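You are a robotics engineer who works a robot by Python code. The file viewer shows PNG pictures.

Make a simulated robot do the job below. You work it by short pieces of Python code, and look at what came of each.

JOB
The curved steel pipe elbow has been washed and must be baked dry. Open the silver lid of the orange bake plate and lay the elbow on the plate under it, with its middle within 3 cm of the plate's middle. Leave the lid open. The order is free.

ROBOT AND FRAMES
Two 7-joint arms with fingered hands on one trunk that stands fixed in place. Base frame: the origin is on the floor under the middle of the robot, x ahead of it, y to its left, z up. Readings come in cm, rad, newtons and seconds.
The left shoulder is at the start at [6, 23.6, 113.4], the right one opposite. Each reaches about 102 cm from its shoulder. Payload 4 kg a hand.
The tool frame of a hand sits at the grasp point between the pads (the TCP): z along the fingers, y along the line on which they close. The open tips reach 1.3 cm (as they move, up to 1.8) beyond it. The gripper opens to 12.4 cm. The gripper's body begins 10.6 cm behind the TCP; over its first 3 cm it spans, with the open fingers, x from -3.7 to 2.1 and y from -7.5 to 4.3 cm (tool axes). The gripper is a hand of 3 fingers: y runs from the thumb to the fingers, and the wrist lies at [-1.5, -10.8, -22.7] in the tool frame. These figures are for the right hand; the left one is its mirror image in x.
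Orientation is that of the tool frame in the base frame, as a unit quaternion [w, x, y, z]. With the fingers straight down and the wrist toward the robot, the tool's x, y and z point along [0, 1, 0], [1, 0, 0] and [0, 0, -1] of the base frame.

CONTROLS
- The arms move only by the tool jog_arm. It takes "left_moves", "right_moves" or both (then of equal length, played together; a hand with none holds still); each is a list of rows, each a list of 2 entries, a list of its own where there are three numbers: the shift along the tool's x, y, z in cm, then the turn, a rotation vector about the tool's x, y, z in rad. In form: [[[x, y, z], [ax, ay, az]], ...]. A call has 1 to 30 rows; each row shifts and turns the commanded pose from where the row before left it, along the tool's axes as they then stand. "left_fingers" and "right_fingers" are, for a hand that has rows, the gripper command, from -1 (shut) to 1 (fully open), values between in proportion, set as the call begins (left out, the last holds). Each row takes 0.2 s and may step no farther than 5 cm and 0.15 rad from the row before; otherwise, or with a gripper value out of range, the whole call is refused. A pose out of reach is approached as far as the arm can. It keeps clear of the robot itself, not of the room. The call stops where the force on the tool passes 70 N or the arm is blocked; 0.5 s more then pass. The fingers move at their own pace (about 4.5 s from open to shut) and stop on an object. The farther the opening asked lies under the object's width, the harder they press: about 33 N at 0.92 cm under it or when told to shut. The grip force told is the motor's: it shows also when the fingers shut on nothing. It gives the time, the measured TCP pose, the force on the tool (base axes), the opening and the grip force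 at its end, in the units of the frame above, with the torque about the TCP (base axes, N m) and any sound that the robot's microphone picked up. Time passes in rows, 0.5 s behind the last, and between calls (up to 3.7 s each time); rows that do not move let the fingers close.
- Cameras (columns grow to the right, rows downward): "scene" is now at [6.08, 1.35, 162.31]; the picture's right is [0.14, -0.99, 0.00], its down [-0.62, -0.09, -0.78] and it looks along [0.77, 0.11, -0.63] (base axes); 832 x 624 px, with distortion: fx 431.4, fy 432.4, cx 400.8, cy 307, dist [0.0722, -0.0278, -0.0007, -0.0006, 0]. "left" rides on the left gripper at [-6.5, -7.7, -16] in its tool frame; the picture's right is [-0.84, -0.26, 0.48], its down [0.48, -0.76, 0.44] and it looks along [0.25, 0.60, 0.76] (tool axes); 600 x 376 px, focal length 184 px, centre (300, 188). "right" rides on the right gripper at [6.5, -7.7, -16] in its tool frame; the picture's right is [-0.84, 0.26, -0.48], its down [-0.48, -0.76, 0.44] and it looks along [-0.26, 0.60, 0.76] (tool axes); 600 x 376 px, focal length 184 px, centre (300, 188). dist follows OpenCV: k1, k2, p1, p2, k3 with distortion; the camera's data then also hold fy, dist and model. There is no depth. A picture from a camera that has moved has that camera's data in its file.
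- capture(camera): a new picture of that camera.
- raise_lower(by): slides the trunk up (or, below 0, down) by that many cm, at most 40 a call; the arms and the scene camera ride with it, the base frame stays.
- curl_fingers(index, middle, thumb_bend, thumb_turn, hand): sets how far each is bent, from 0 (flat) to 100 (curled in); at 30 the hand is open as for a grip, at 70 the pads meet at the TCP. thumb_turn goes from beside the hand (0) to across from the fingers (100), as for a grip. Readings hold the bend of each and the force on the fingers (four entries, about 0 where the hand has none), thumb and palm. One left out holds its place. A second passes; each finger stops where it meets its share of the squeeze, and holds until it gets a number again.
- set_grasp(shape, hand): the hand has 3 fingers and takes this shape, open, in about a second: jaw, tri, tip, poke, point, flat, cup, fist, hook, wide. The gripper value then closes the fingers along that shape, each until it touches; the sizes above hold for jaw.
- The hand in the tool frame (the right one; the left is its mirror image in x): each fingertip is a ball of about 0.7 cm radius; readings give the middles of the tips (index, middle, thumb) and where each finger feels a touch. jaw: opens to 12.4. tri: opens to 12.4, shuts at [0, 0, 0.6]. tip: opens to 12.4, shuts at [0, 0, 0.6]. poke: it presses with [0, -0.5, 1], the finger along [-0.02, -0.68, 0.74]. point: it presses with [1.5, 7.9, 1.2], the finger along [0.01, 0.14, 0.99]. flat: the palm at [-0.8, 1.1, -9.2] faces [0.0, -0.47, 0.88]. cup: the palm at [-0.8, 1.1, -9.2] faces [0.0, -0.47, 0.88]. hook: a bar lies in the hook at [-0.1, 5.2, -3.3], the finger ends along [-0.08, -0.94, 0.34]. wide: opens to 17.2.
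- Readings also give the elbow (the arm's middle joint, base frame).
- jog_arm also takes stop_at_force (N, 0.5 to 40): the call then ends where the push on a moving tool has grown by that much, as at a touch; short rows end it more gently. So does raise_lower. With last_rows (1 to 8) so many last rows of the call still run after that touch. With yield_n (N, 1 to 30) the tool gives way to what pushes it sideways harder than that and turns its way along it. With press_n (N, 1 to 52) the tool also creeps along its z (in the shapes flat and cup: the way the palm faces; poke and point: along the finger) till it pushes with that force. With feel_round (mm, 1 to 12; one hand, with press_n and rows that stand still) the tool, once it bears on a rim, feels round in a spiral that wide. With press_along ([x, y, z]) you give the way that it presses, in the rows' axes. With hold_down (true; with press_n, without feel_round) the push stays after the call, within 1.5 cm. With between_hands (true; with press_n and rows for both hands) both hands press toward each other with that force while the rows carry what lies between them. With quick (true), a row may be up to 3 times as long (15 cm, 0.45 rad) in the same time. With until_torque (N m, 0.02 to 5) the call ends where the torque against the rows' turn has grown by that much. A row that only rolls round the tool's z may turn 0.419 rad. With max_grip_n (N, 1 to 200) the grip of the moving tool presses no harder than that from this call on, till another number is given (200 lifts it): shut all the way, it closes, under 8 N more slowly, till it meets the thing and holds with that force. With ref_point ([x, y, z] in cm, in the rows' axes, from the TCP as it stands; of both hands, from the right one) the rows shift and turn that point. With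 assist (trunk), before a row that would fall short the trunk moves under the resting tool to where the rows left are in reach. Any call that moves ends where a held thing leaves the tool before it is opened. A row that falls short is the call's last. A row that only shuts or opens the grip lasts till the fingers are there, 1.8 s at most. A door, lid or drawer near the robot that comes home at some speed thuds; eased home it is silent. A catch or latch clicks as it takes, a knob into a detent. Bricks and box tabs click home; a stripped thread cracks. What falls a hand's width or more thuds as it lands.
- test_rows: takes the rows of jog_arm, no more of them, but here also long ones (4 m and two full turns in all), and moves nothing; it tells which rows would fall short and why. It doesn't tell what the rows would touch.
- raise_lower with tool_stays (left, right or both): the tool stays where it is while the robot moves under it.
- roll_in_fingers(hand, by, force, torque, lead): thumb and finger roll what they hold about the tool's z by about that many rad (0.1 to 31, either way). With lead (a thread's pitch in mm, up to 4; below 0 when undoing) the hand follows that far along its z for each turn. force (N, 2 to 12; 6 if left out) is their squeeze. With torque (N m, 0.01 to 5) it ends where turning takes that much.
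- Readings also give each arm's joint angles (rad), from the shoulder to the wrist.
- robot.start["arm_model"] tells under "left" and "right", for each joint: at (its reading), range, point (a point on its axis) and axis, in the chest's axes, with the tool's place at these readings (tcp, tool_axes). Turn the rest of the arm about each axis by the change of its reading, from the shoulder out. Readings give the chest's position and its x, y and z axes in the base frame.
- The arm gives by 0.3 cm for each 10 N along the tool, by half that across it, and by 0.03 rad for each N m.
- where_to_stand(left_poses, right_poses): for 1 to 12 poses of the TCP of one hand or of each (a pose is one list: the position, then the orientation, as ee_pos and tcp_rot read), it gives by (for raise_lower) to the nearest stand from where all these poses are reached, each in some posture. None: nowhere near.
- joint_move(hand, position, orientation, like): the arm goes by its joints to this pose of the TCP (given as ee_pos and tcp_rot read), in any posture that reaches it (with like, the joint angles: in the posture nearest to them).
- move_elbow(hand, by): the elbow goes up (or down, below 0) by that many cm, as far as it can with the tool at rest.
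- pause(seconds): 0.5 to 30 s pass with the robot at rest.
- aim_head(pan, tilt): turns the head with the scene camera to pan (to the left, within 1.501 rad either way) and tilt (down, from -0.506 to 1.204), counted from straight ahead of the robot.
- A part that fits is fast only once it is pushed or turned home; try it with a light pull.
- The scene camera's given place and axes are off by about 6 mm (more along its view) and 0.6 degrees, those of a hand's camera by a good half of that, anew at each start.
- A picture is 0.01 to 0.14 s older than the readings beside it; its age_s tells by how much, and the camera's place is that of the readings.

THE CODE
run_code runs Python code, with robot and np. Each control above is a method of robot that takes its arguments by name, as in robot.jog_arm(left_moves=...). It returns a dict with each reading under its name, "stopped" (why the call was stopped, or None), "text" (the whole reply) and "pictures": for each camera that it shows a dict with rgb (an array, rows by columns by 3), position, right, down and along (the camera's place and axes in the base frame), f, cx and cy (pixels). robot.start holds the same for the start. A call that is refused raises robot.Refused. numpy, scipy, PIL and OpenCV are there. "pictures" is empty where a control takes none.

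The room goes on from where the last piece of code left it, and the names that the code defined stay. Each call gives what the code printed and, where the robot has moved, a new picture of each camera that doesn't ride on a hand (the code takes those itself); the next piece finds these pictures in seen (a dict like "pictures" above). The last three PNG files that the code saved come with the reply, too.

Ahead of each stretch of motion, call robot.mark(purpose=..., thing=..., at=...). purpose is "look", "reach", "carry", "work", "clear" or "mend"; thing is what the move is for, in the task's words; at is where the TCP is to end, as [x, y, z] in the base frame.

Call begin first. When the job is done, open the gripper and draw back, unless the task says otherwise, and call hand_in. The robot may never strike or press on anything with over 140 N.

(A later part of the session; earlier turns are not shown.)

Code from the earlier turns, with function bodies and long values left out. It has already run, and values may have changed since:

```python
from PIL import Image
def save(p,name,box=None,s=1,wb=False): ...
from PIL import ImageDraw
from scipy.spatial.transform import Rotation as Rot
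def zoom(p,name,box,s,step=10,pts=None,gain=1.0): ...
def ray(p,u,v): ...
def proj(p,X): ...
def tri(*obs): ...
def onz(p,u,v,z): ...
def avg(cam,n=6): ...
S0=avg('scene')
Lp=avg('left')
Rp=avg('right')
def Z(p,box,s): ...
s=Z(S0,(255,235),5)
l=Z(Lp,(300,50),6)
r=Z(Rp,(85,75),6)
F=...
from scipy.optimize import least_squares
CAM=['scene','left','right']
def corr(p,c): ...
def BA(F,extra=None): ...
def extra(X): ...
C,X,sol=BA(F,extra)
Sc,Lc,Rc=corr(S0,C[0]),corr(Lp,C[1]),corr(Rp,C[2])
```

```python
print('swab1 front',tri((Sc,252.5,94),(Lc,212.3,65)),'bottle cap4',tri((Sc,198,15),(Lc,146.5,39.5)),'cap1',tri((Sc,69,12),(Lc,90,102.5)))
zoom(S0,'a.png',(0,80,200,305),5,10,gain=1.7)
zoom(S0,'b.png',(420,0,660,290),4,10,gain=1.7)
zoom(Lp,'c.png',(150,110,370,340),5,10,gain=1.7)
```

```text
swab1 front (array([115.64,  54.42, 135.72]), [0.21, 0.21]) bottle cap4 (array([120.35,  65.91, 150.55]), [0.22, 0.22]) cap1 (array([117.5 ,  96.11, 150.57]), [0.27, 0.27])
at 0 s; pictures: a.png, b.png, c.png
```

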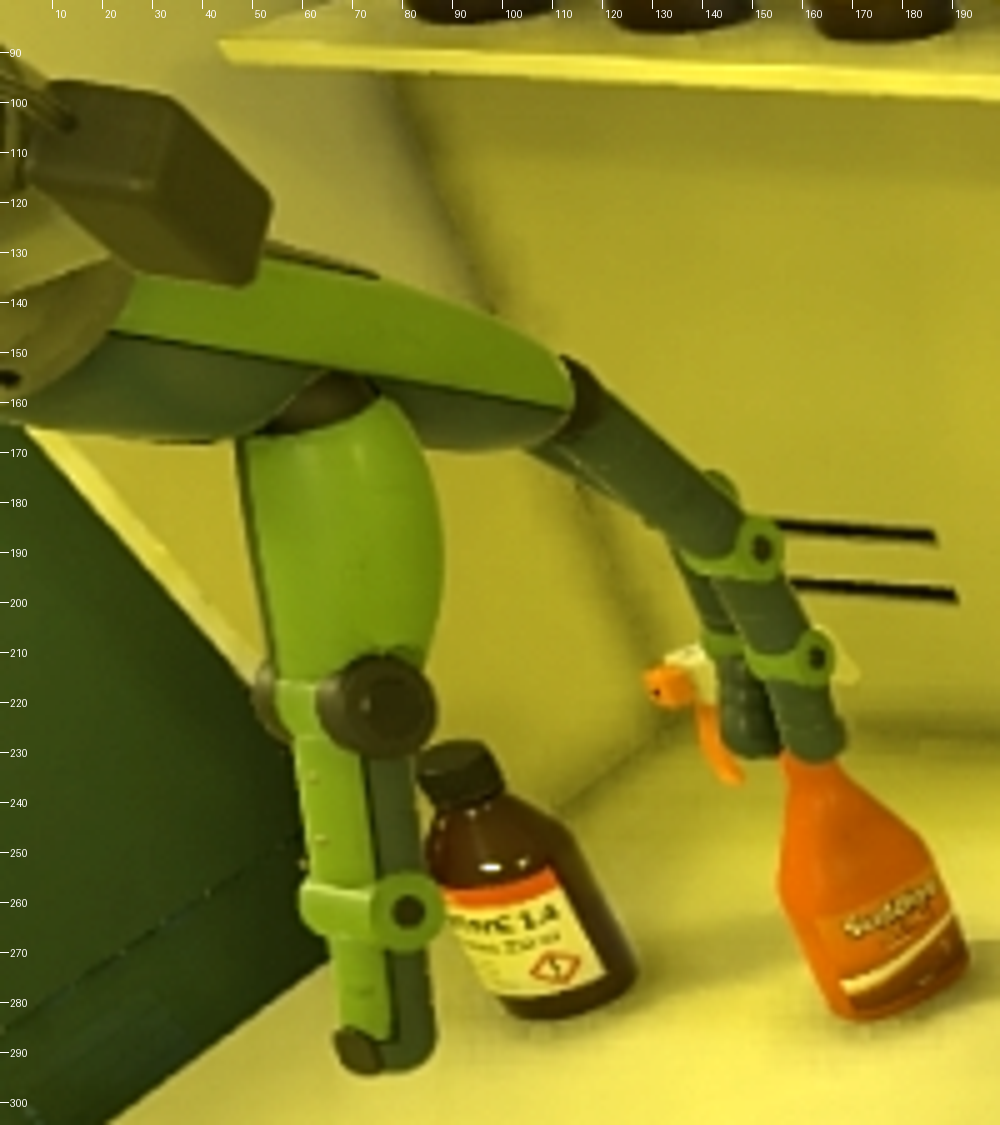

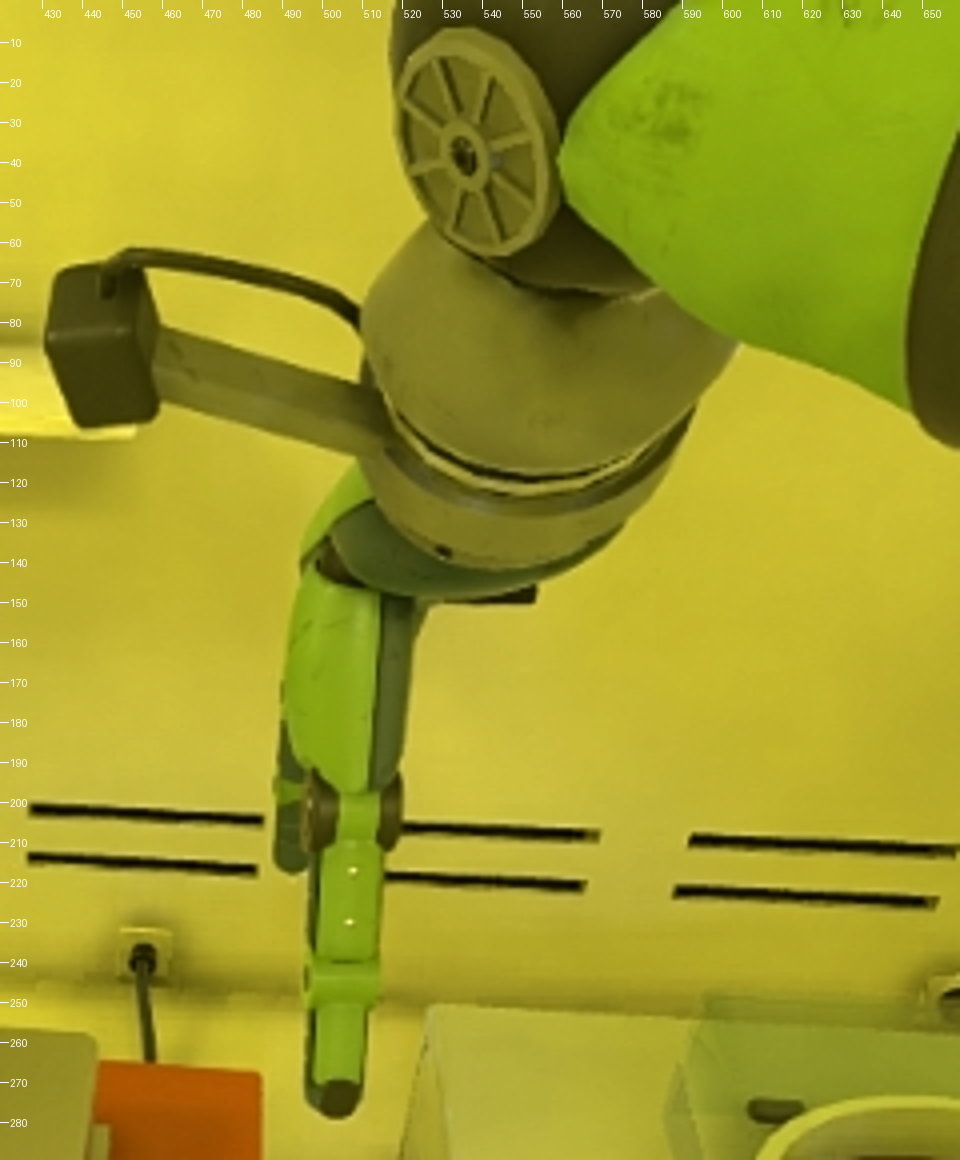

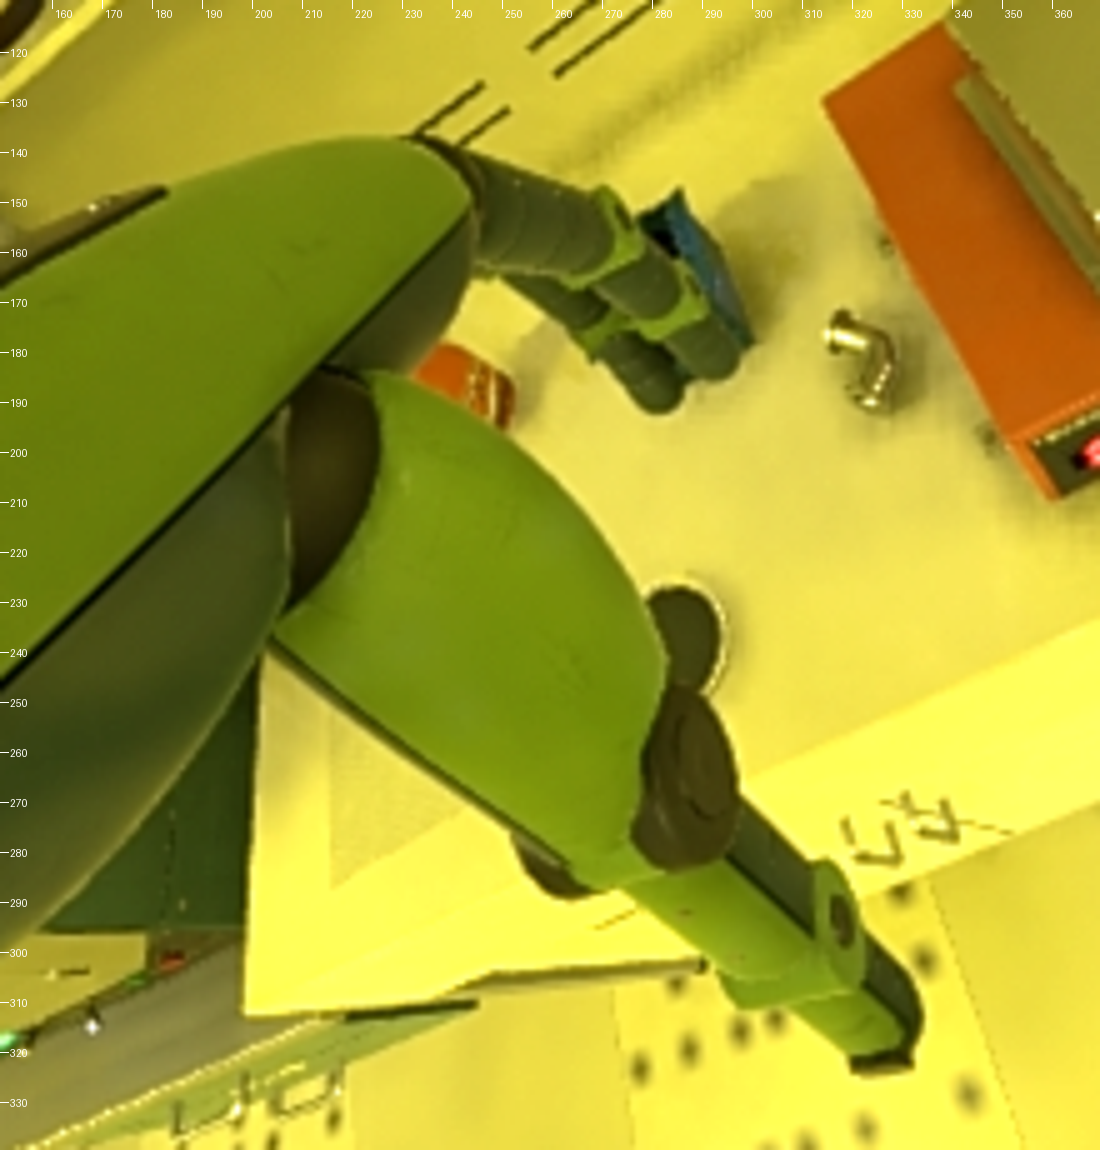

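```python
def Q2R(q): return Rot.from_quat([q[1],q[2],q[3],q[0]]).as_matrix()
def R2Q(R):
    q=Rot.from_matrix(R).as_quat();return [float(q[3]),*map(float,q[:3])]
st=robot.start
pL=np.array(st['left_ee_pos']);RL=Q2R(st['left_tcp_rot'])
pR=np.array(st['right_ee_pos']);RR=Q2R(st['right_tcp_rot'])
s2=Z(Sc,(0,80),5);l2=Z(Lc,(150,110),5)
for k,v in {'PIP':[s2(762,548),l2(622,215)],'DIP':[s2(818,657),l2(694,283)],'tip':[s2(813,732),l2(715,353)],'tipM':[s2(751,728),l2(659,386)],'tMCP':[s2(385,708),l2(700,765)],'tIP':[s2(408,911),l2(842,920)],'ttip':[s2(390,1035),l2(882,1025)],'MCP':[s2(565,400),l2(440,180)],'tbase':[s2(340,420),l2(330,500)]}.items():
    Xx,e=tri(*v);print(k,(RL.T@(Xx-pL)).round(2),e)
for t in st['left_fingertips']:
    w=pL+RL@t;print((proj(Sc,w)+.5-[0,80])*5,(proj(Lc,w)+.5-[150,110])*5,(proj(Lp,w)+.5-[150,110])*5)
for t in st['right_fingertips']:
    w=pR+RR@t;print((proj(Sc,w)+.5-[420,0])*4,(proj(S0,w)+.5-[420,0])*4,proj(Rc,w))
zoom(Rc,'c.png',(230,110,450,340),5,10,gain=1.9,pts=[pR+RR@t for t in st['right_fingertips']])
```

```text
PIP [-1.25  6.67 -4.44] [0.09, 0.09]
DIP [-1.09  7.28 -1.23] [0.07, 0.07]
tip [-0.29  7.    0.87] [0.03, 0.03]
tipM [1.47 7.06 0.93] [0.05, 0.05]
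tMCP [-0.81 -4.43 -5.71] [0.11, 0.11]
tIP [-0.4  -5.96 -1.8 ] [0.06, 0.06]
ttip [ 0.41 -7.14  0.61] [0.01, 0.01]
MCP [-1.03  3.04 -9.39] [0.15, 0.15]
tbase [ -0.56  -2.28 -10.71] [0.11, 0.11]
[829.452 723.513] [728.059 338.502] [737.03  343.734]
[762.648 715.777] [667.528 373.491] [676.535 377.949]
[ 410.621 1015.75 ] [894.498 997.664] [ 900.917 1000.213]
[299.194 847.514] [284.416 840.239] [304.554 181.91 ]
[352.455 849.582] [337.752 842.474] [315.746 188.254]
[ 340.816 1076.956] [ 327.716 1069.87 ] [273.281 313.525]
at 0 s; pictures: c.png
```

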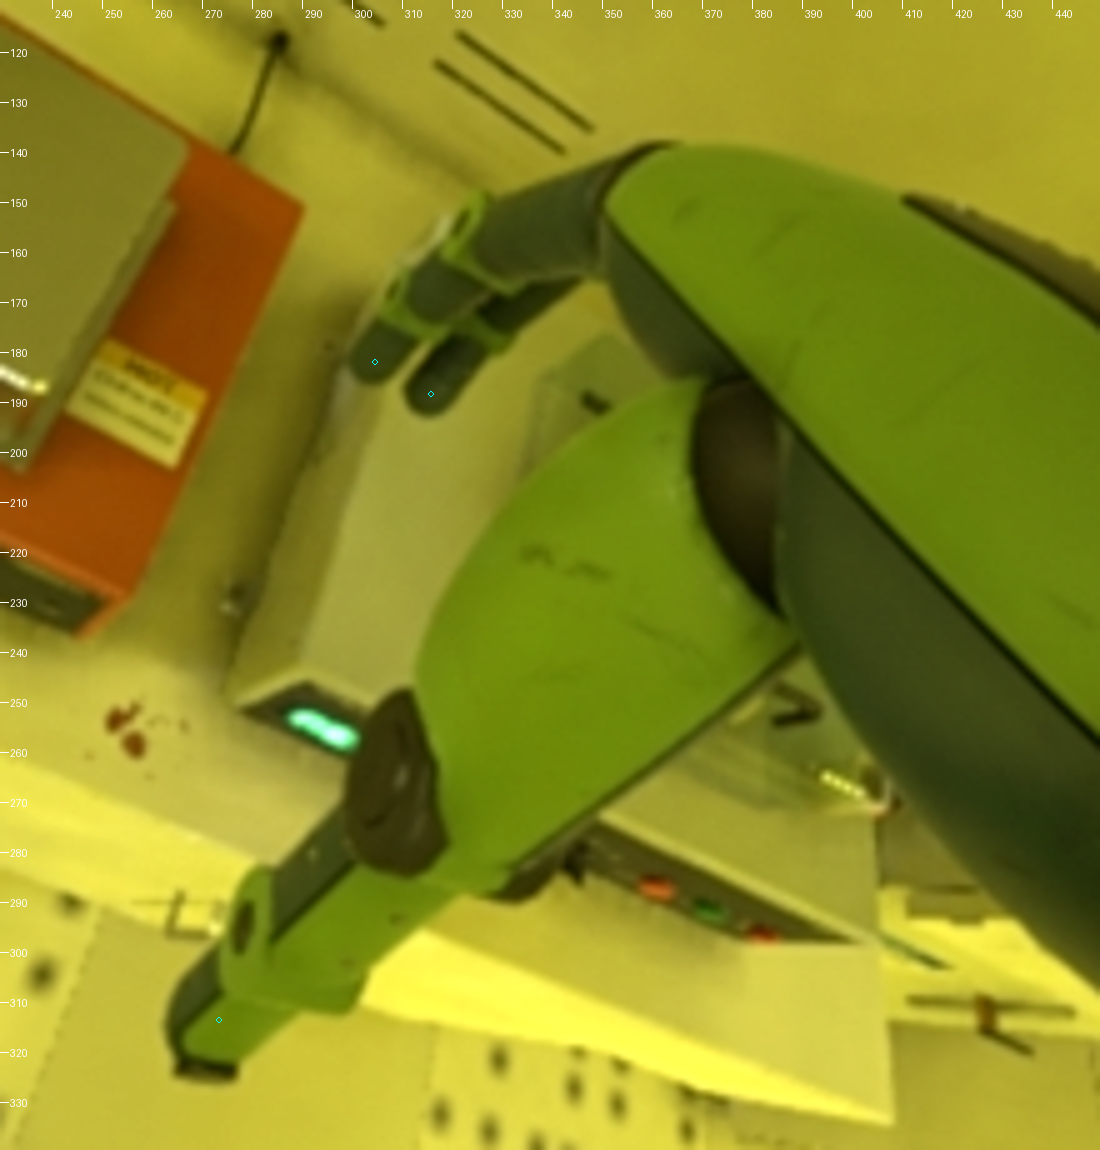

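```python
def BA(F,KN,extra=None,C0=None):
    names=list(F);X0=np.array([tri(*F[k])[0] for k in names])
    def res(x):
        C=x[:18].reshape(3,6);X=x[18:].reshape(-1,3);o=[];cache={}
        def cc(p):
            if id(p) not in cache: cache[id(p)]=corr(p,C[CAM.index(p['cam'])])
            return cache[id(p)]
        for k,Xi in zip(names,X):
            for p,u,v in F[k]: o+=list((proj(cc(p),Xi)-[u,v])/0.5)
        for Xi,(p,u,v),sg in KN: o+=list((proj(cc(p),Xi)-[u,v])/sg)
        o+=list(C[0]/[.4,.4,.7,.007,.007,.007])+list(C[1]/[.25,.25,.35,.004,.004,.004])+list(C[2]/[.25,.25,.35,.004,.004,.004])
        if extra: o+=extra(dict(zip(names,X)))
        return np.array(o)
    sol=least_squares(res,np.r_[np.zeros(18) if C0 is None else C0.ravel(),X0.ravel()],loss='soft_l1',x_scale='jac',max_nfev=40)
    C=sol.x[:18].reshape(3,6);return C,dict(zip(names,sol.x[18:].reshape(-1,3))),sol
s2=Z(S0,(0,80),5);l2=Z(Lp,(150,110),5);s3=Z(S0,(420,0),4);r2=Z(Rp,(230,110),5)
tl=[pL+RL@t for t in ([-.8,6.9,.5],[.9,6.9,.5],[0,-6.9,.2])];tr=[pR+RR@t for t in ([.8,6.9,.5],[-.9,6.9,.5],[0,-6.9,.2])]
KN=[(tl[0],s2(813,732),.8),(tl[1],s2(751,728),.8),(tl[2],s2(388,1028),1.5),(tl[0],l2(715,353),.8),(tl[1],l2(659,386),.8),(tl[2],l2(880,1015),1.5),
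(tr[0],s3(292,853),.8),(tr[2],s3(337,1085),1.2),(tr[0],r2(373,360),.8),(tr[1],r2(430,392),.8),(tr[2],r2(210,1020),1.5)]
C,X,sol=BA(F,KN,extra,C)
print(C,sol.cost)
for k in X: print(k,X[k].round(2))
Sc,Lc,Rc=corr(S0,C[0]),corr(Lp,C[1]),corr(Rp,C[2])
s2=Z(Sc,(0,80),5);l2=Z(Lc,(150,110),5)
for k,v in {'PIP':[s2(762,548),l2(622,215)],'DIP':[s2(818,657),l2(694,283)],'tip':[s2(813,732),l2(715,353)],'tMCP':[s2(385,708),l2(700,765)],'tIP':[s2(408,911),l2(842,920)],'MCP':[s2(565,400),l2(440,180)],'tbase':[s2(340,420),l2(330,500)]}.items():
    Xx,e=tri(*v);print(k,(RL.T@(Xx-pL)).round(2),e)
print('flangeA(near)',tri((Sc,269.3,335.7),(Lc,322.7,189.3),(Rc,117.7,128)))
print('flangeB(far)',tri((Sc,282.2,316.3),(Lc,316.5,176),(Rc,137.3,115.3)))
print('stain',tri((Sc,511,434),(Lc,534,143),(Rc,256,259)))
```

```text
[[ 0.3   -0.373 -0.12   0.001 -0.012  0.002]
 [ 0.389 -0.143  0.092  0.001  0.002  0.009]
 [ 0.037 -0.2   -0.147  0.002  0.002  0.001]] 14.056039983727644
boxFL [ 64.36  36.1  100.96]
boxFR [ 64.34  -5.97 101.04]
boxBL [100.37  36.16 100.96]
boxBR [100.21  -6.08 101.01]
botFL [64.39 35.96 90.01]
botFR [64.37 -6.01 89.99]
plFL [ 67.99  27.03 101.71]
plFR [ 67.93   3.01 101.75]
plBR [ 92.     3.01 101.84]
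lidFL [ 69.65  25.63 108.52]
lidFR [ 69.59   4.47 108.52]
lidBL [ 90.61  25.92 108.96]
lidBR [ 90.92   4.15 108.86]
hfootL [ 71.    19.13 109.  ]
hfootR [ 70.99  11.03 109.03]
htopL [ 70.83  18.89 112.57]
htopR [ 70.99  11.17 112.48]
labFR [ 72.96  -4.9  101.49]
labBR [ 79.03  -4.87 101.51]
sw [61.16  4.03 93.88]
plug [127.38   2.31  93.15]
PIP [-1.69  6.64 -4.69] [0.04, 0.04]
DIP [-1.54  7.23 -1.52] [0.03, 0.03]
tip [-0.75  6.93  0.54] [0.01, 0.01]
tMCP [-1.29 -4.37 -6.01] [0.09, 0.09]
tIP [-0.85 -5.85 -2.12] [0.05, 0.05]
MCP [-1.45  3.07 -9.57] [0.09, 0.09]
tbase [ -1.21  -2.42 -11.02] [0.13, 0.13]
flangeA(near) (array([78.45, 44.65, 91.08]), [0.11, 0.26, 0.24])
flangeB(far) (array([86.43, 44.76, 90.52]), [0.14, 0.2, 0.21])
stain (array([ 59.61, -12.12,  89.22]), [0.17, 0.1, 0.16])
at 0 s; pictures: none, as the robot has not moved
```

```python
def Rtool(pitch,yaw=0,roll=0):
    p=np.radians(pitch);z=np.array([np.cos(p),0,-np.sin(p)]);y=np.array([np.sin(p),0,np.cos(p)])
    return Rot.from_euler('z',yaw,degrees=True).as_matrix()@np.array([np.cross(y,z),y,z]).T@Rot.from_euler('z',roll,degrees=True).as_matrix()
def finger(b):
    t=(b-30)/40;a=np.radians([36-33*t,10.5-37.5*t,-8.3-35*t]);P=[np.array([3.07,-9.55])]
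    for ai,li in zip(a,[6.03,3.22,2.08]):P.append(P[-1]+li*np.array([np.sin(ai),np.cos(ai)]))
    return np.array(P)
print(finger(70))
H=np.array([91.6,102.6])
def lidpt(q,th,H=H):
    t=np.radians(th);d=np.array(q)-H;return H+np.array([d[0]*np.cos(t)+d[1]*np.sin(t),-d[0]*np.sin(t)+d[1]*np.cos(t)])
BAR=np.array([70.9,112.7])
def t2w(tcp,pitch,q):
    p=np.radians(pitch);return tcp+q[0]*np.array([np.sin(p),np.cos(p)])+q[1]*np.array([np.cos(p),-np.sin(p)])
def draw(keys,Fg,name,H=H):
    sc=16;W=460;I=Image.new('RGB',(W*3,W*((len(keys)+2)//3)),'white')
    for i,(th,pitch,tipl) in enumerate(keys):
        J=Image.new('RGB',(W,W),'white');d=ImageDraw.Draw(J)
        tip=lidpt(tipl,th,H);tcp=tip-t2w(np.zeros(2),pitch,Fg[-1])
        f=lambda q:(W*.72+(q[0]-tip[0])*sc,W*.55-(q[1]-tip[1])*sc)
        def cap(a,b,r,c):
            d.line([f(a),f(b)],fill=c,width=int(2*r*sc))
            for q in(a,b):x,y=f(q);d.ellipse([x-r*sc,y-r*sc,x+r*sc,y+r*sc],fill=c)
        d.polygon([f(q) for q in[(64.3,90),(64.3,101.4),(100.3,101.4),(100.3,90)]],fill='orange')
        T=lambda q:t2w(tcp,pitch,q)
        for a,b_,r in zip(Fg[:-1],Fg[1:],[.9,.8,.7]):cap(T(a),T(b_),r,'green')
        cap(T((2.5,-10)),T((-5,-14)),1.5,'green');cap(T((-7,-17)),T((-10.8,-22.7)),3.5,'gray');cap(T((-2.4,-11)),T((-2.4,-11)),1.4,'brown')
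        d.polygon([f(lidpt(q,th,H)) for q in[(69.2,102),(69.2,108.9),(90.9,108.9),(90.9,102)]],outline='black')
        d.line([f(lidpt((70.9,108.9),th,H)),f(lidpt(BAR,th,H))],fill='black');cap(lidpt(BAR,th,H),lidpt(BAR,th,H),.5,'red')
        w=T((-10.8,-22.7));d.text((5,5),f'th {th} pitch {pitch} wrist {w.round(1)} d {np.linalg.norm([w[0]-6,7,w[1]-113.4]):.1f} up {np.linalg.norm([w[0]-6,7,w[1]-122]):.1f}',fill='black')
        I.paste(J,(W*(i%3),W*(i//3)))
    I.save(name)
draw([(0,8,(72.2,110.2)),(30,14,(73,110.6)),(60,30,(73,110.8)),(80,44,(72.3,111)),(95,54,(71.8,111.1)),(108,58,(71.0,111.1))],finger(60),'a.png')
draw([(0,0,(71.5,110.1)),(30,8,(73,110.5)),(60,26,(73,110.7)),(80,40,(72.3,110.9)),(95,50,(71.8,111.)),(108,56,(71.0,111.))],finger(70),'b.png')
```

```text
[[ 3.07  -9.55 ]
 [ 3.386 -3.528]
 [ 1.924 -0.659]
 [ 0.497  0.855]]
at 0 s; pictures: a.png, b.png
```

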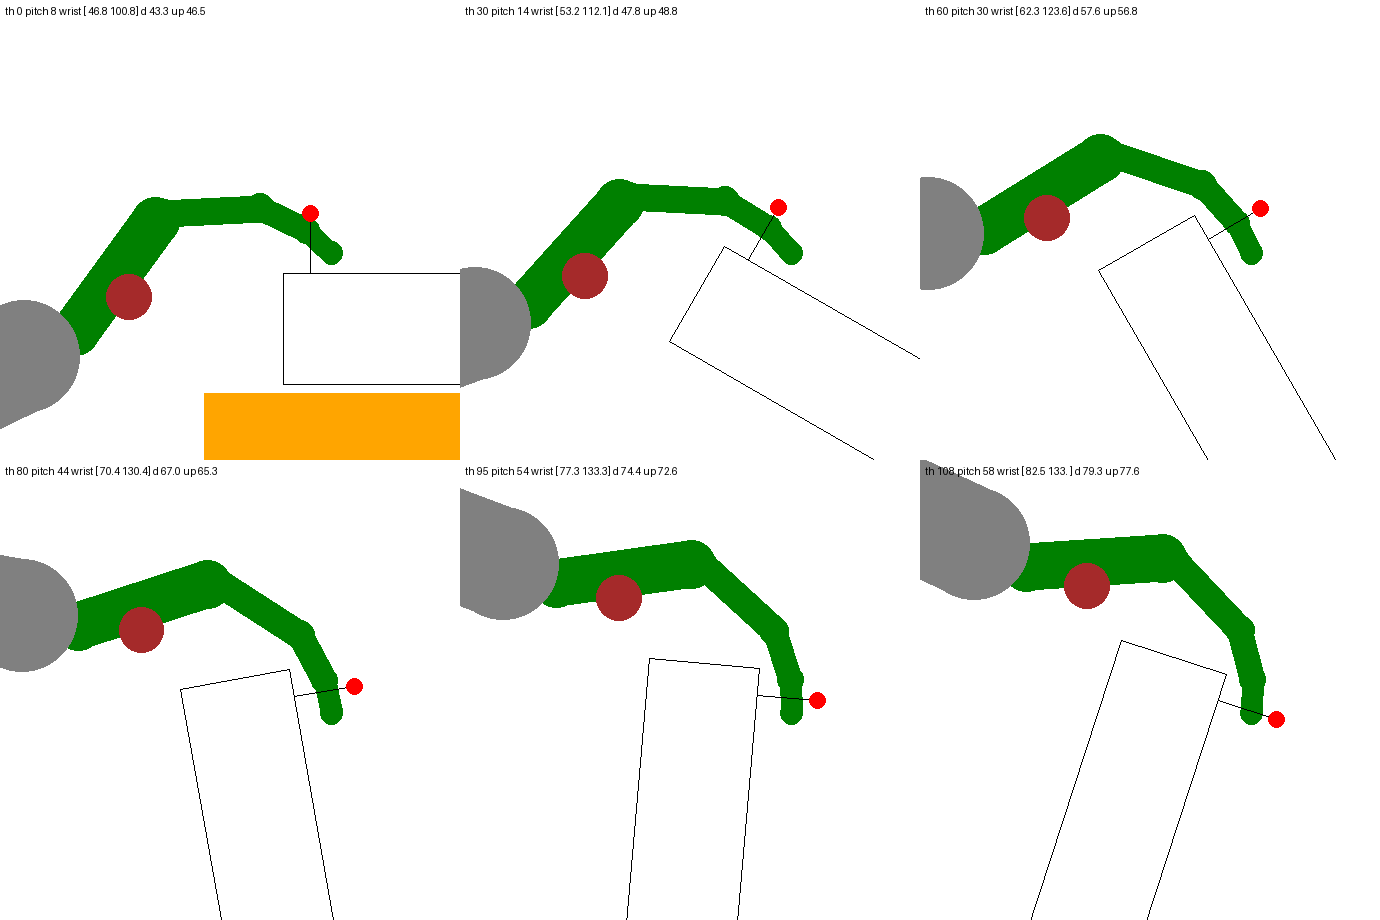

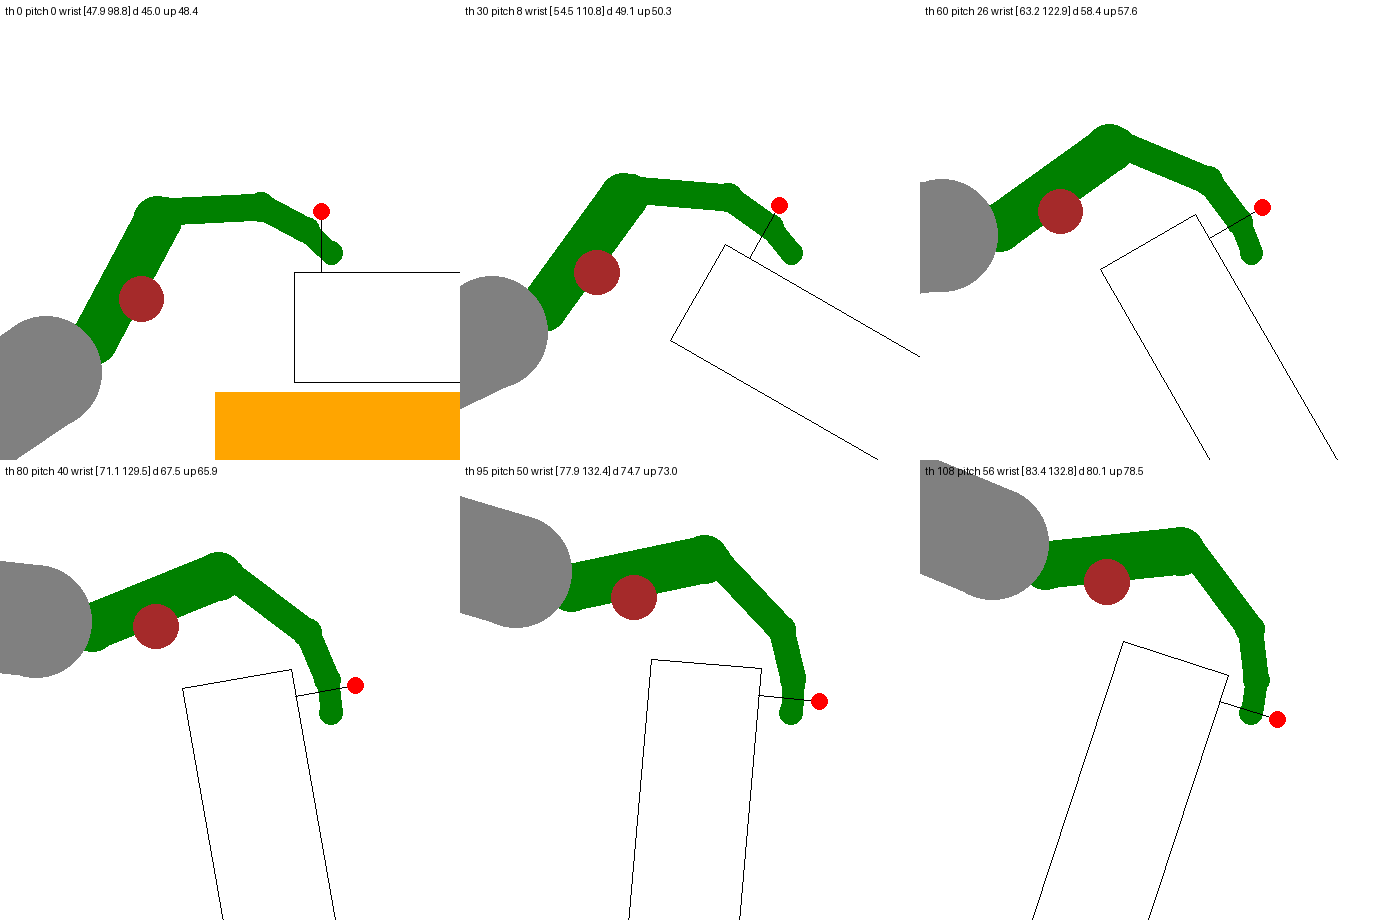

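```python
from scipy.interpolate import PchipInterpolator,CubicSpline
from scipy.spatial.transform import Slerp
Fg=finger(50);print(Fg)
keys=[(0,10,(72.4,110.2)),(30,18,(73.3,110.7)),(60,34,(73,111.0)),(80,46,(72.4,111.2)),(95,52,(71.7,111.2)),(107,53,(70.8,111.2))]
draw(keys,Fg,'a.png')
cur=[pL.copy(),RL.copy()]
def rows_from(poses,start=None):
    p,R=start or cur;rows=[]
    for q,S in poses:
        rows.append([list(map(float,R.T@(q-p))),list(map(float,Rot.from_matrix(R.T@S).as_rotvec()))]);p,R=q,S
    return rows
def path(ways,start=None,dmax=3.5,amax=0.11,ease=True,nmin=3):
    ws=[start or cur]+list(ways)
    P=np.array([w[0] for w in ws],float);Rs=Rot.from_matrix(np.array([w[1] for w in ws]))
    seg=[max(np.linalg.norm(P[i+1]-P[i])/dmax,(Rs[i].inv()*Rs[i+1]).magnitude()/amax,1e-3) for i in range(len(ws)-1)]
    t=np.r_[0,np.cumsum(seg)];f=PchipInterpolator(t,P)
    g=PchipInterpolator(t,(Rs[0].inv()*Rs).as_rotvec())
    n=max(nmin,int(np.ceil(t[-1]))+(2 if ease else 0));v=np.ones(n)
    if ease and n>=5: v[[0,-1]]=.35;v[[1,-2]]=.7
    u=np.cumsum(v)/v.sum()*t[-1]
    return [(f(x),(Rs[0]*Rot.from_rotvec(g(x))).as_matrix()) for x in u]
YH=15.05
def tippose(tip,pitch,y=None):
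    t=np.array(tip)-t2w(np.zeros(2),pitch,Fg[-1]);return (np.array([t[0],YH if y is None else y,t[1]]),Rtool(pitch))
pre=tippose((66.0,111.6),10)
ap=path([(np.array([58,19,113.]),Rtool(22)),pre])
print(len(ap),pre[0])
print(robot.test_rows(left_moves=rows_from(ap))['text'])
arc=[tippose(lidpt(t,th),p) for th,p,t in keys]
print(robot.test_rows(left_moves=rows_from(ap+arc))['text'])
gp=(np.array([84.0,42.6,91.3]),Rtool(75,-48))
pp=(np.array([81.5,14.6,105]),Rtool(75,-48))
print(robot.where_to_stand(left_poses=[list(map(float,p))+R2Q(R) for p,R in arc+[gp,pp]])['text'])
print(robot.test_rows(left_moves=rows_from([(gp[0]+[0,0,15],gp[1]),gp,(gp[0]+[0,0,20],gp[1]),pp]))['text'])
```

```text
[[ 3.07  -9.55 ]
 [ 5.083 -3.866]
 [ 4.621 -0.679]
 [ 3.716  1.193]]
16 [ 64.179  15.05  108.148]
left hand would fall short: row 8, 9, 10, 11, 12, 13, 14, 15, 16 (row 8: joint 4 at its end (1 is at the shoulder); short by 2.3 cm and 0.07 rad; another posture of the arm reaches the last pose; with assist the robot looks for a place from which the rows are in reach)
left fingertips at the last pose, as now bent (base frame): [[65.9, 14.2, 114.9], [65.9, 15.9, 114.9], [63.2, 15.0, 101.4]]
left hand would fall short: row 8, 9, 10, 11, 12, 13, 14, 15, 16, 17, 18 (row 8: joint 4 at its end (1 is at the shoulder); short by 2.3 cm and 0.07 rad; another posture of the arm reaches the last pose; with assist the robot looks for a place from which the rows are in reach)
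left fingertips at the last pose, as now bent (base frame): [[108.0, 14.2, 122.6], [108.0, 15.9, 122.6], [96.8, 15.0, 114.5]]
by: None
every row is in reach
left fingertips at the last pose, as now bent (base frame): [[85.5, 8.9, 106.4], [86.7, 10.1, 106.4], [77.1, 19.4, 103.1]]
at 0 s; pictures: scene, a.png
```

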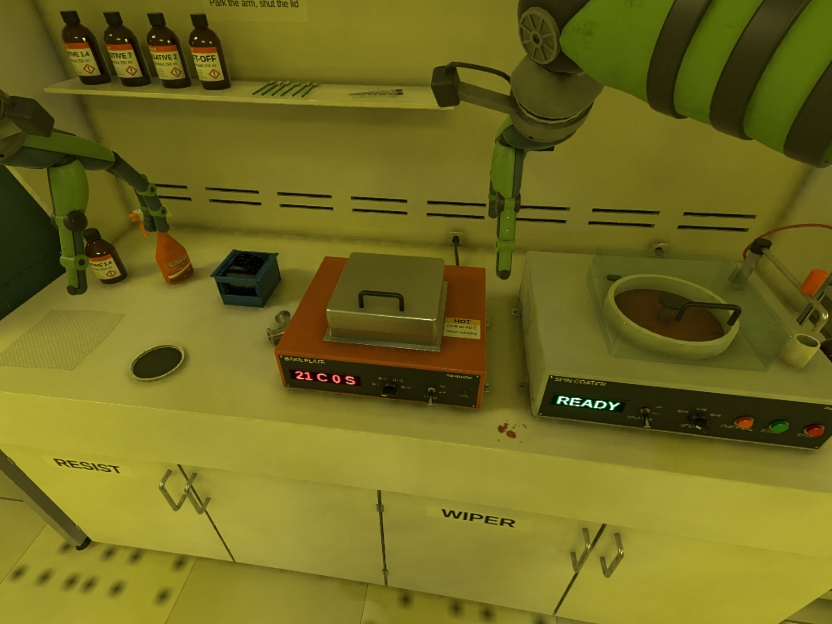

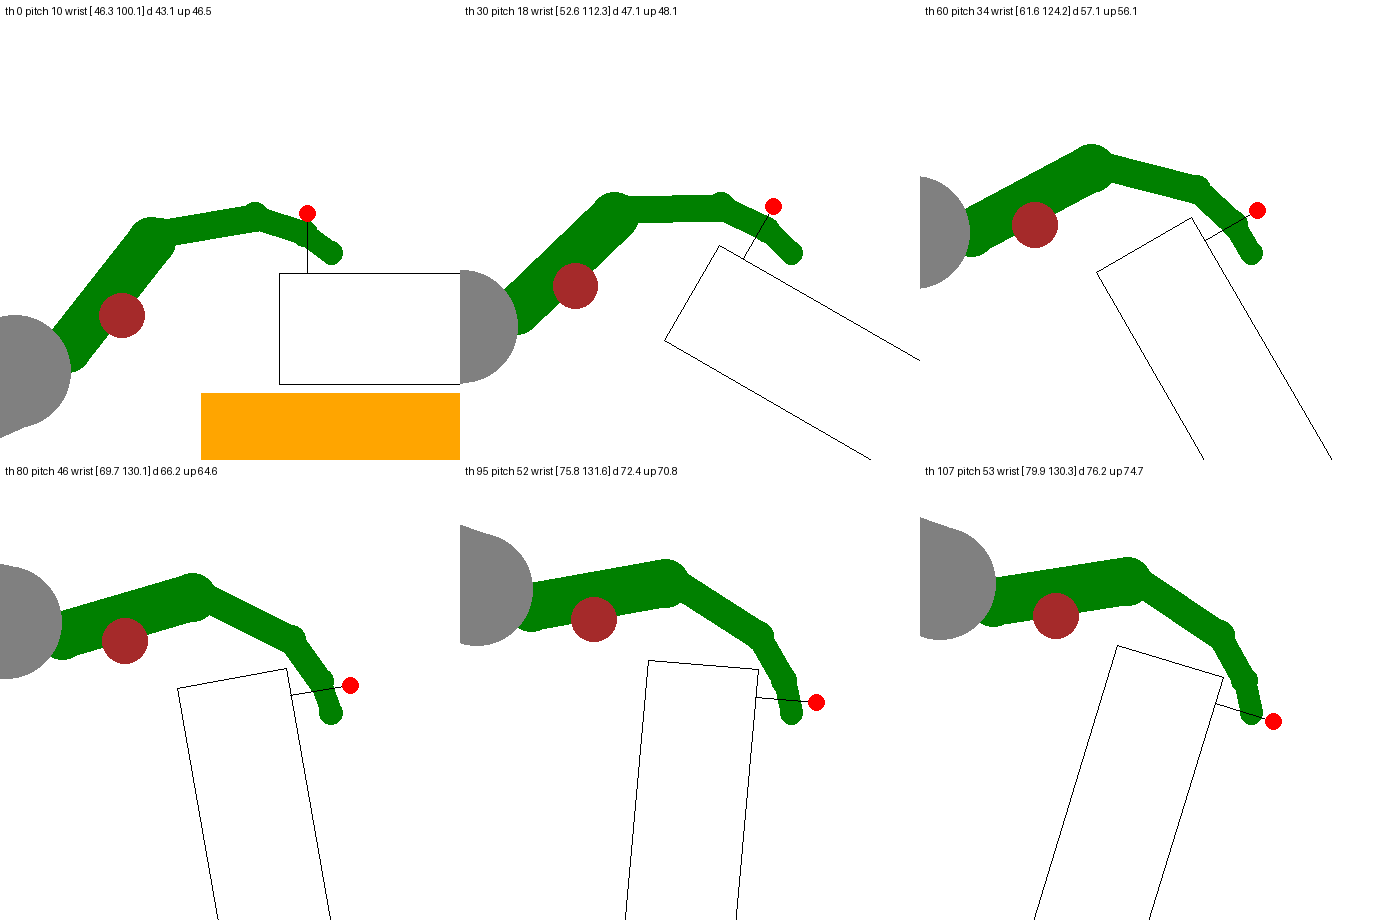

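```python
AM=st['arm_model']['left'];CH=np.array(st['chest position'])
def FK(q,ch=None):
    ch=CH if ch is None else ch
    R=np.eye(3);t=np.zeros(3);pts=[]
    for i in range(7):
        a=np.array(AM['axis'][i]);a=a/np.linalg.norm(a);p=np.array(AM['point'][i]);pts.append(R@p+t+ch)
        Ri=Rot.from_rotvec(a*(q[i]-AM['at'][i])).as_matrix();t=t+R@(p-Ri@p);R=R@Ri
    return R@AM['tcp']+t+ch,R@np.array(AM['tool_axes']).T,np.array(pts)
lo,hi=np.array(AM['range']).T
def IK(p,R,q,ch=None):
    q=np.array(q,float)
    def e(q):
        a,b,_=FK(q,ch);return np.r_[(p-a)/100,0.3*Rot.from_matrix(R@b.T).as_rotvec()]
    for it in range(60):
        e0=e(q)
        if np.linalg.norm(e0)<1e-4:break
        J=np.array([(e0-e(q+1e-5*np.eye(7)[i]))/1e-5 for i in range(7)]).T
        q=np.clip(q+np.clip(J.T@np.linalg.solve(J@J.T+1e-4*np.eye(6),e0),-.2,.2),lo,hi)
    return q,np.linalg.norm(e(q))*100
def sim(poses,q,ch=None,every=1):
    for i,(p,R) in enumerate(poses):
        q,er=IK(p,R,q,ch);pts=FK(q,ch)[2]
        if i%every==0 or i==len(poses)-1: print(p.round(1),q.round(2),round(er,2),'elbow',pts[3].round(0),'wrist',pts[5].round(0))
    return q
ap=path([(np.array([60,27,120.]),Rtool(52)),pre])
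sim(ap+arc,st['left_joint angles'])
print(robot.test_rows(left_moves=rows_from(ap+arc))['text'])
for nm,ps in [('pre',[pre]),('a0',arc[:1]),('a1',arc[1:2]),('end',arc[-1:]),('gp',[gp]),('pp',[pp])]:
    print(nm,robot.where_to_stand(left_poses=[list(map(float,p))+R2Q(R) for p,R in ps])['text'])
```

```text
[ 46.4  39.7 134.8] [ 0.24 -0.29  0.13  1.75 -0.2   0.97 -0.18] 0.0 elbow [ -1.  35. 151.] wrist [ 35.  41. 157.]
[ 48.2  38.4 133.2] [ 0.24 -0.29  0.14  1.82 -0.21  0.85 -0.15] 0.0 elbow [ -1.  35. 151.] wrist [ 36.  40. 155.]
[ 50.7  36.6 130.9] [ 0.24 -0.28  0.16  1.91 -0.23  0.66 -0.1 ] 0.0 elbow [ -1.  35. 151.] wrist [ 36.  38. 151.]
[ 53.   34.7 128.7] [ 0.26 -0.27  0.2   2.01 -0.28  0.47 -0.03] 0.01 elbow [ -0.  35. 151.] wrist [ 37.  36. 148.]
[ 55.1  32.9 126.6] [ 0.34 -0.25  0.28  2.1  -0.36  0.28  0.08] 0.0 elbow [  1.  34. 152.] wrist [ 37.  34. 144.]
[ 57.   31.1 124.5] [ 0.6  -0.24  0.52  2.18 -0.51  0.06  0.26] 0.01 elbow [  2.  32. 152.] wrist [ 38.  33. 140.]
[ 58.5  29.3 122.5] [ 1.04 -0.28  0.92  2.26 -0.44 -0.19  0.27] 0.0 elbow [  4.  28. 153.] wrist [ 38.  31. 136.]
[ 59.7  27.5 120.5] [ 1.3  -0.3   1.18  2.34 -0.26 -0.41  0.13] 0.0 elbow [  7.  26. 153.] wrist [ 38.  29. 132.]
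[ 60.7  25.7 118.6] [ 1.55 -0.28  1.46  2.41 -0.12 -0.65  0.02] 0.0 elbow [ 10.  26. 153.] wrist [ 37.  27. 128.]
[ 61.6  23.9 116.8] [ 1.86 -0.34  1.78  2.46 -0.07 -0.9   0.03] 0.0 elbow [ 14.  24. 153.] wrist [ 38.  25. 124.]
[ 62.4  22.1 114.9] [ 2.04 -0.5   1.96  2.48 -0.03 -1.15  0.12] 0.0 elbow [ 18.  20. 151.] wrist [ 38.  24. 120.]
[ 63.1  20.4 113.2] [ 2.15 -0.66  2.09  2.49  0.06 -1.39  0.2 ] 0.0 elbow [ 23.  15. 149.] wrist [ 38.  22. 115.]
[ 63.7  18.6 111.5] [ 2.23 -0.81  2.2   2.47  0.18 -1.59  0.25] 0.0 elbow [ 27.  11. 145.] wrist [ 39.  20. 111.]
[ 64.   16.9 109.8] [ 2.25 -0.99  2.25  2.43  0.34 -1.76  0.36] 0.01 elbow [ 30.   7. 140.] wrist [ 39.  18. 106.]
[ 64.2  15.7 108.7] [ 2.25 -1.12  2.27  2.38  0.47 -1.84  0.43] 0.01 elbow [ 31.   3. 137.] wrist [ 40.  17. 103.]
[ 64.2  15.  108.1] [ 2.25 -1.18  2.28  2.36  0.54 -1.88  0.46] 0.01 elbow [ 32.   2. 135.] wrist [ 40.  17. 101.]
[ 70.6  15.  106.7] [ 2.25 -1.32  2.18  2.16  0.57 -1.71  0.53] 0.01 elbow [ 33.  -0. 131.] wrist [ 46.  17. 100.]
[ 77.5  15.  115.6] [ 2.18 -1.1   2.03  2.03  0.32 -1.3   0.44] 0.0 elbow [ 29.   3. 138.] wrist [ 53.  17. 112.]
[ 86.5  15.  120.5] [ 2.25 -0.96  2.02  1.68  0.07 -0.7   0.43] 0.0 elbow [ 30.   8. 142.] wrist [ 62.  17. 124.]
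[ 93.2  15.  121.3] [ 2.25 -1.11  1.87  1.3  -0.57 -0.34  1.22] 8.45 elbow [ 32.   5. 138.] wrist [ 68.  11. 132.]
[ 98.2  15.  120.3] [ 2.25 -1.31  1.61  1.04 -1.17 -0.43  2.11] 19.18 elbow [ 33.   1. 132.] wrist [ 70.   4. 136.]
[102.2  15.  118.7] [ 2.25 -1.36  1.58  0.91 -1.23 -0.44  2.25] 27.71 elbow [ 33.   0. 131.] wrist [ 70.  -1. 137.]
every row is in reach
left fingertips at the last pose, as now bent (base frame): [[108.0, 14.2, 122.6], [108.0, 15.9, 122.6], [96.8, 15.0, 114.5]]
pre by: 0.0
a0 by: 0.0
a1 by: 0.0
end by: None
gp by: None
pp by: 0.0
at 0 s; pictures: scene
```

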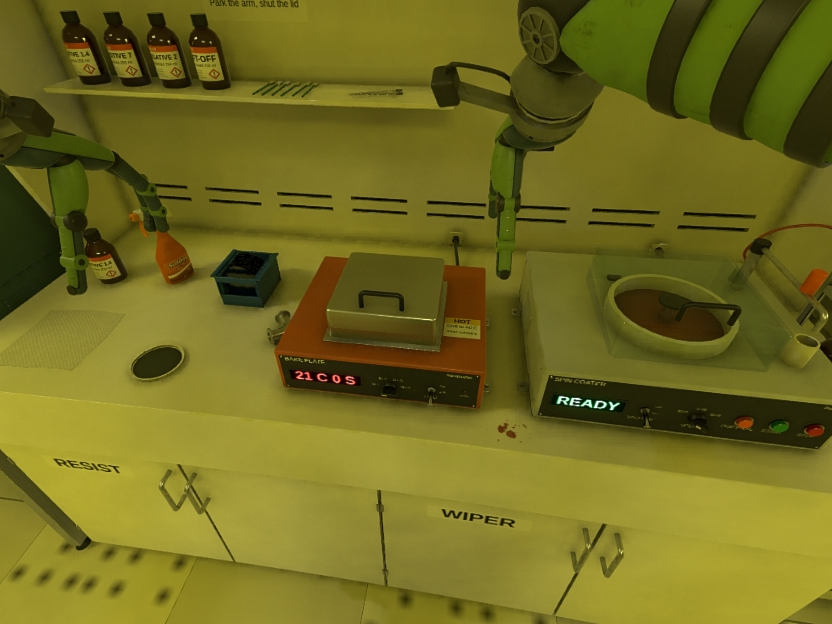

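```python
pre=tippose((67.3,111.3),10)
robot.mark(purpose='reach',thing='handle of the silver lid',at=[float(x) for x in pre[0]])
o=robot.curl_fingers(index=50,middle=50,thumb_bend=0,thumb_turn=0,hand='left')
print(o['text'])
def cap(cam,n=3):
    p=avg(cam,n);p['cam']=cam;q=corr(p,C[CAM.index(cam)]);q['raw']=p;return q
L1=cap('left');zoom(L1,'a.png',(0,0,600,376),2,20,gain=1.5)
```

```text
time: 2.2
left_ee_pos: [45.23, 40.18, 135.7]
left_tcp_rot: [0.0, 0.707, 0.707, -0.001]
left_wrist_force: [0.5, 0.6, 0.9]
left_mean force: [0.09, -0.2, -0.03]
left_ft_torque: [0.03, -0.04, 0.01]
left_finger_gap: 12.63
left_grip_force: 0.0
left_shape: fingers
left_bend: [50.0, 50.0, 39.0, 32.0]
left_finger forces: [0.0, 0.0, 0.0, 0.0, 0.0, 0.0]
left_fingertips: [[-0.82, 3.87, 0.51], [0.92, 3.79, 0.51], [-10.77, -4.94, -4.58]]
left_joint angles: [0.244, -0.295, 0.129, 1.717, -0.201, 1.033, -0.183]
left_elbow: [-1.34, 34.81, 150.94]
right_ee_pos: [51.99, -3.84, 137.21]
right_tcp_rot: [0.0, 0.707, 0.707, -0.001]
right_wrist_force: [-0.5, -0.1, 0.8]
right_mean force: [-0.03, -0.05, -0.11]
right_ft_torque: [-0.01, -0.03, 0.05]
right_finger_gap: 12.39
right_grip_force: 0.0
right_shape: jaw
right_bend: [30.0, 30.0, 30.0, 98.0]
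right_finger forces: [0.0, 0.1, 0.1, 0.0, 0.0, 0.1]
right_fingertips: [[0.77, 6.88, 0.52], [-0.92, 6.91, 0.51], [-0.05, -6.89, 0.22]]
right_joint angles: [-0.78, 0.178, -0.031, 1.524, -0.703, 1.215, 0.81]
right_elbow: [13.57, -29.99, 151.95]
trunk travel left (down, up): [-49.7, 9.3]
chest position: [0.08, -0.09, 113.37]
chest axes: [[1.0, 0.0, -0.0009], [0.0, 1.0, -0.0006], [0.0009, 0.0006, 1.0]]
head pan, tilt: [0.14, 0.681]
at 2 s; pictures: scene, a.png
```

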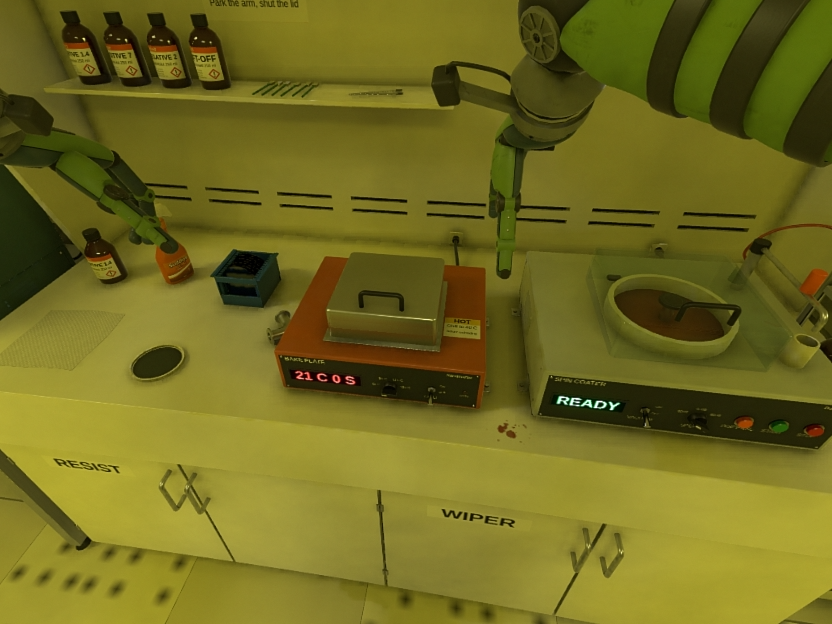

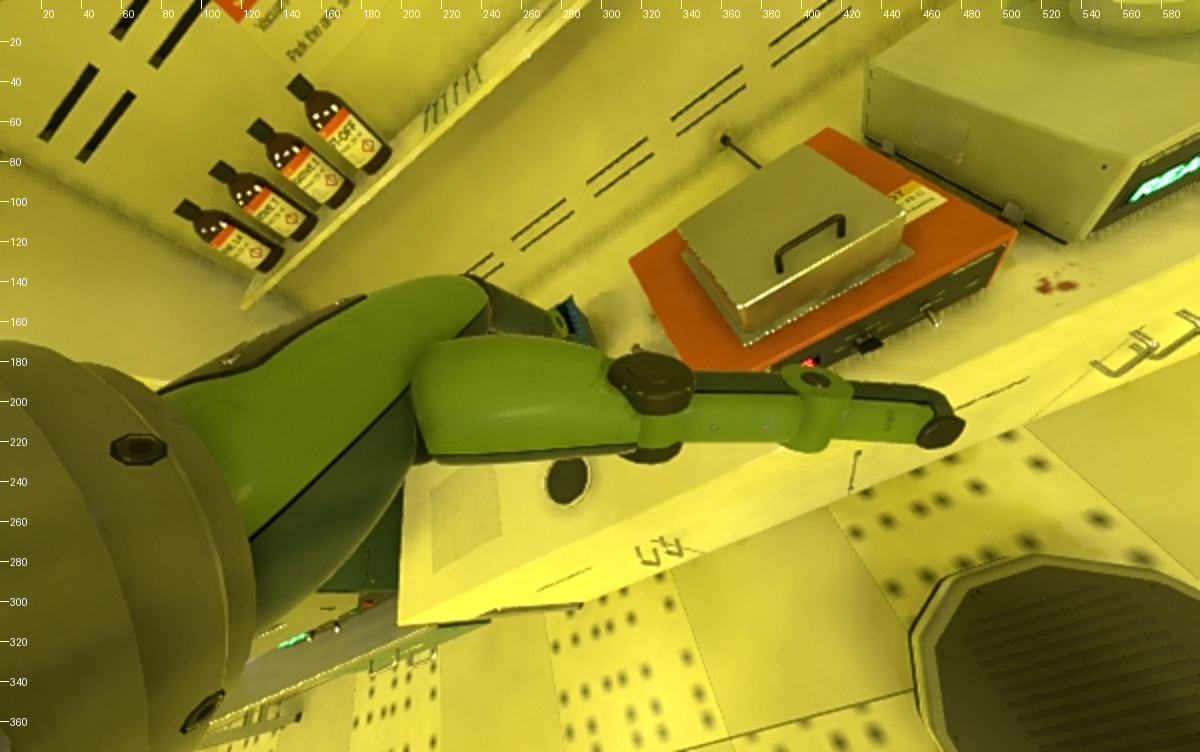

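```python
L1=cap('left');zoom(L1,'a.png',(0,0,600,376),2,20,gain=1.5)
print(robot.test_rows(left_moves=[[[0,0,0],[0,0,0]]]))
```

```text
{'stopped': None, 'text': 'every row is in reach\nleft fingertips at the last pose, as now bent (base frame): [[49.1, 39.5, 135.1], [49.1, 41.2, 135.1], [40.5, 29.5, 140.2]]', 'every row is in reach': '', 'left fingertips at the last pose, as now bent (base frame)': [[49.1, 39.5, 135.1], [49.1, 41.2, 135.1], [40.5, 29.5, 140.2]], 'pictures': {}}
at 2 s; pictures: scene, a.png
```

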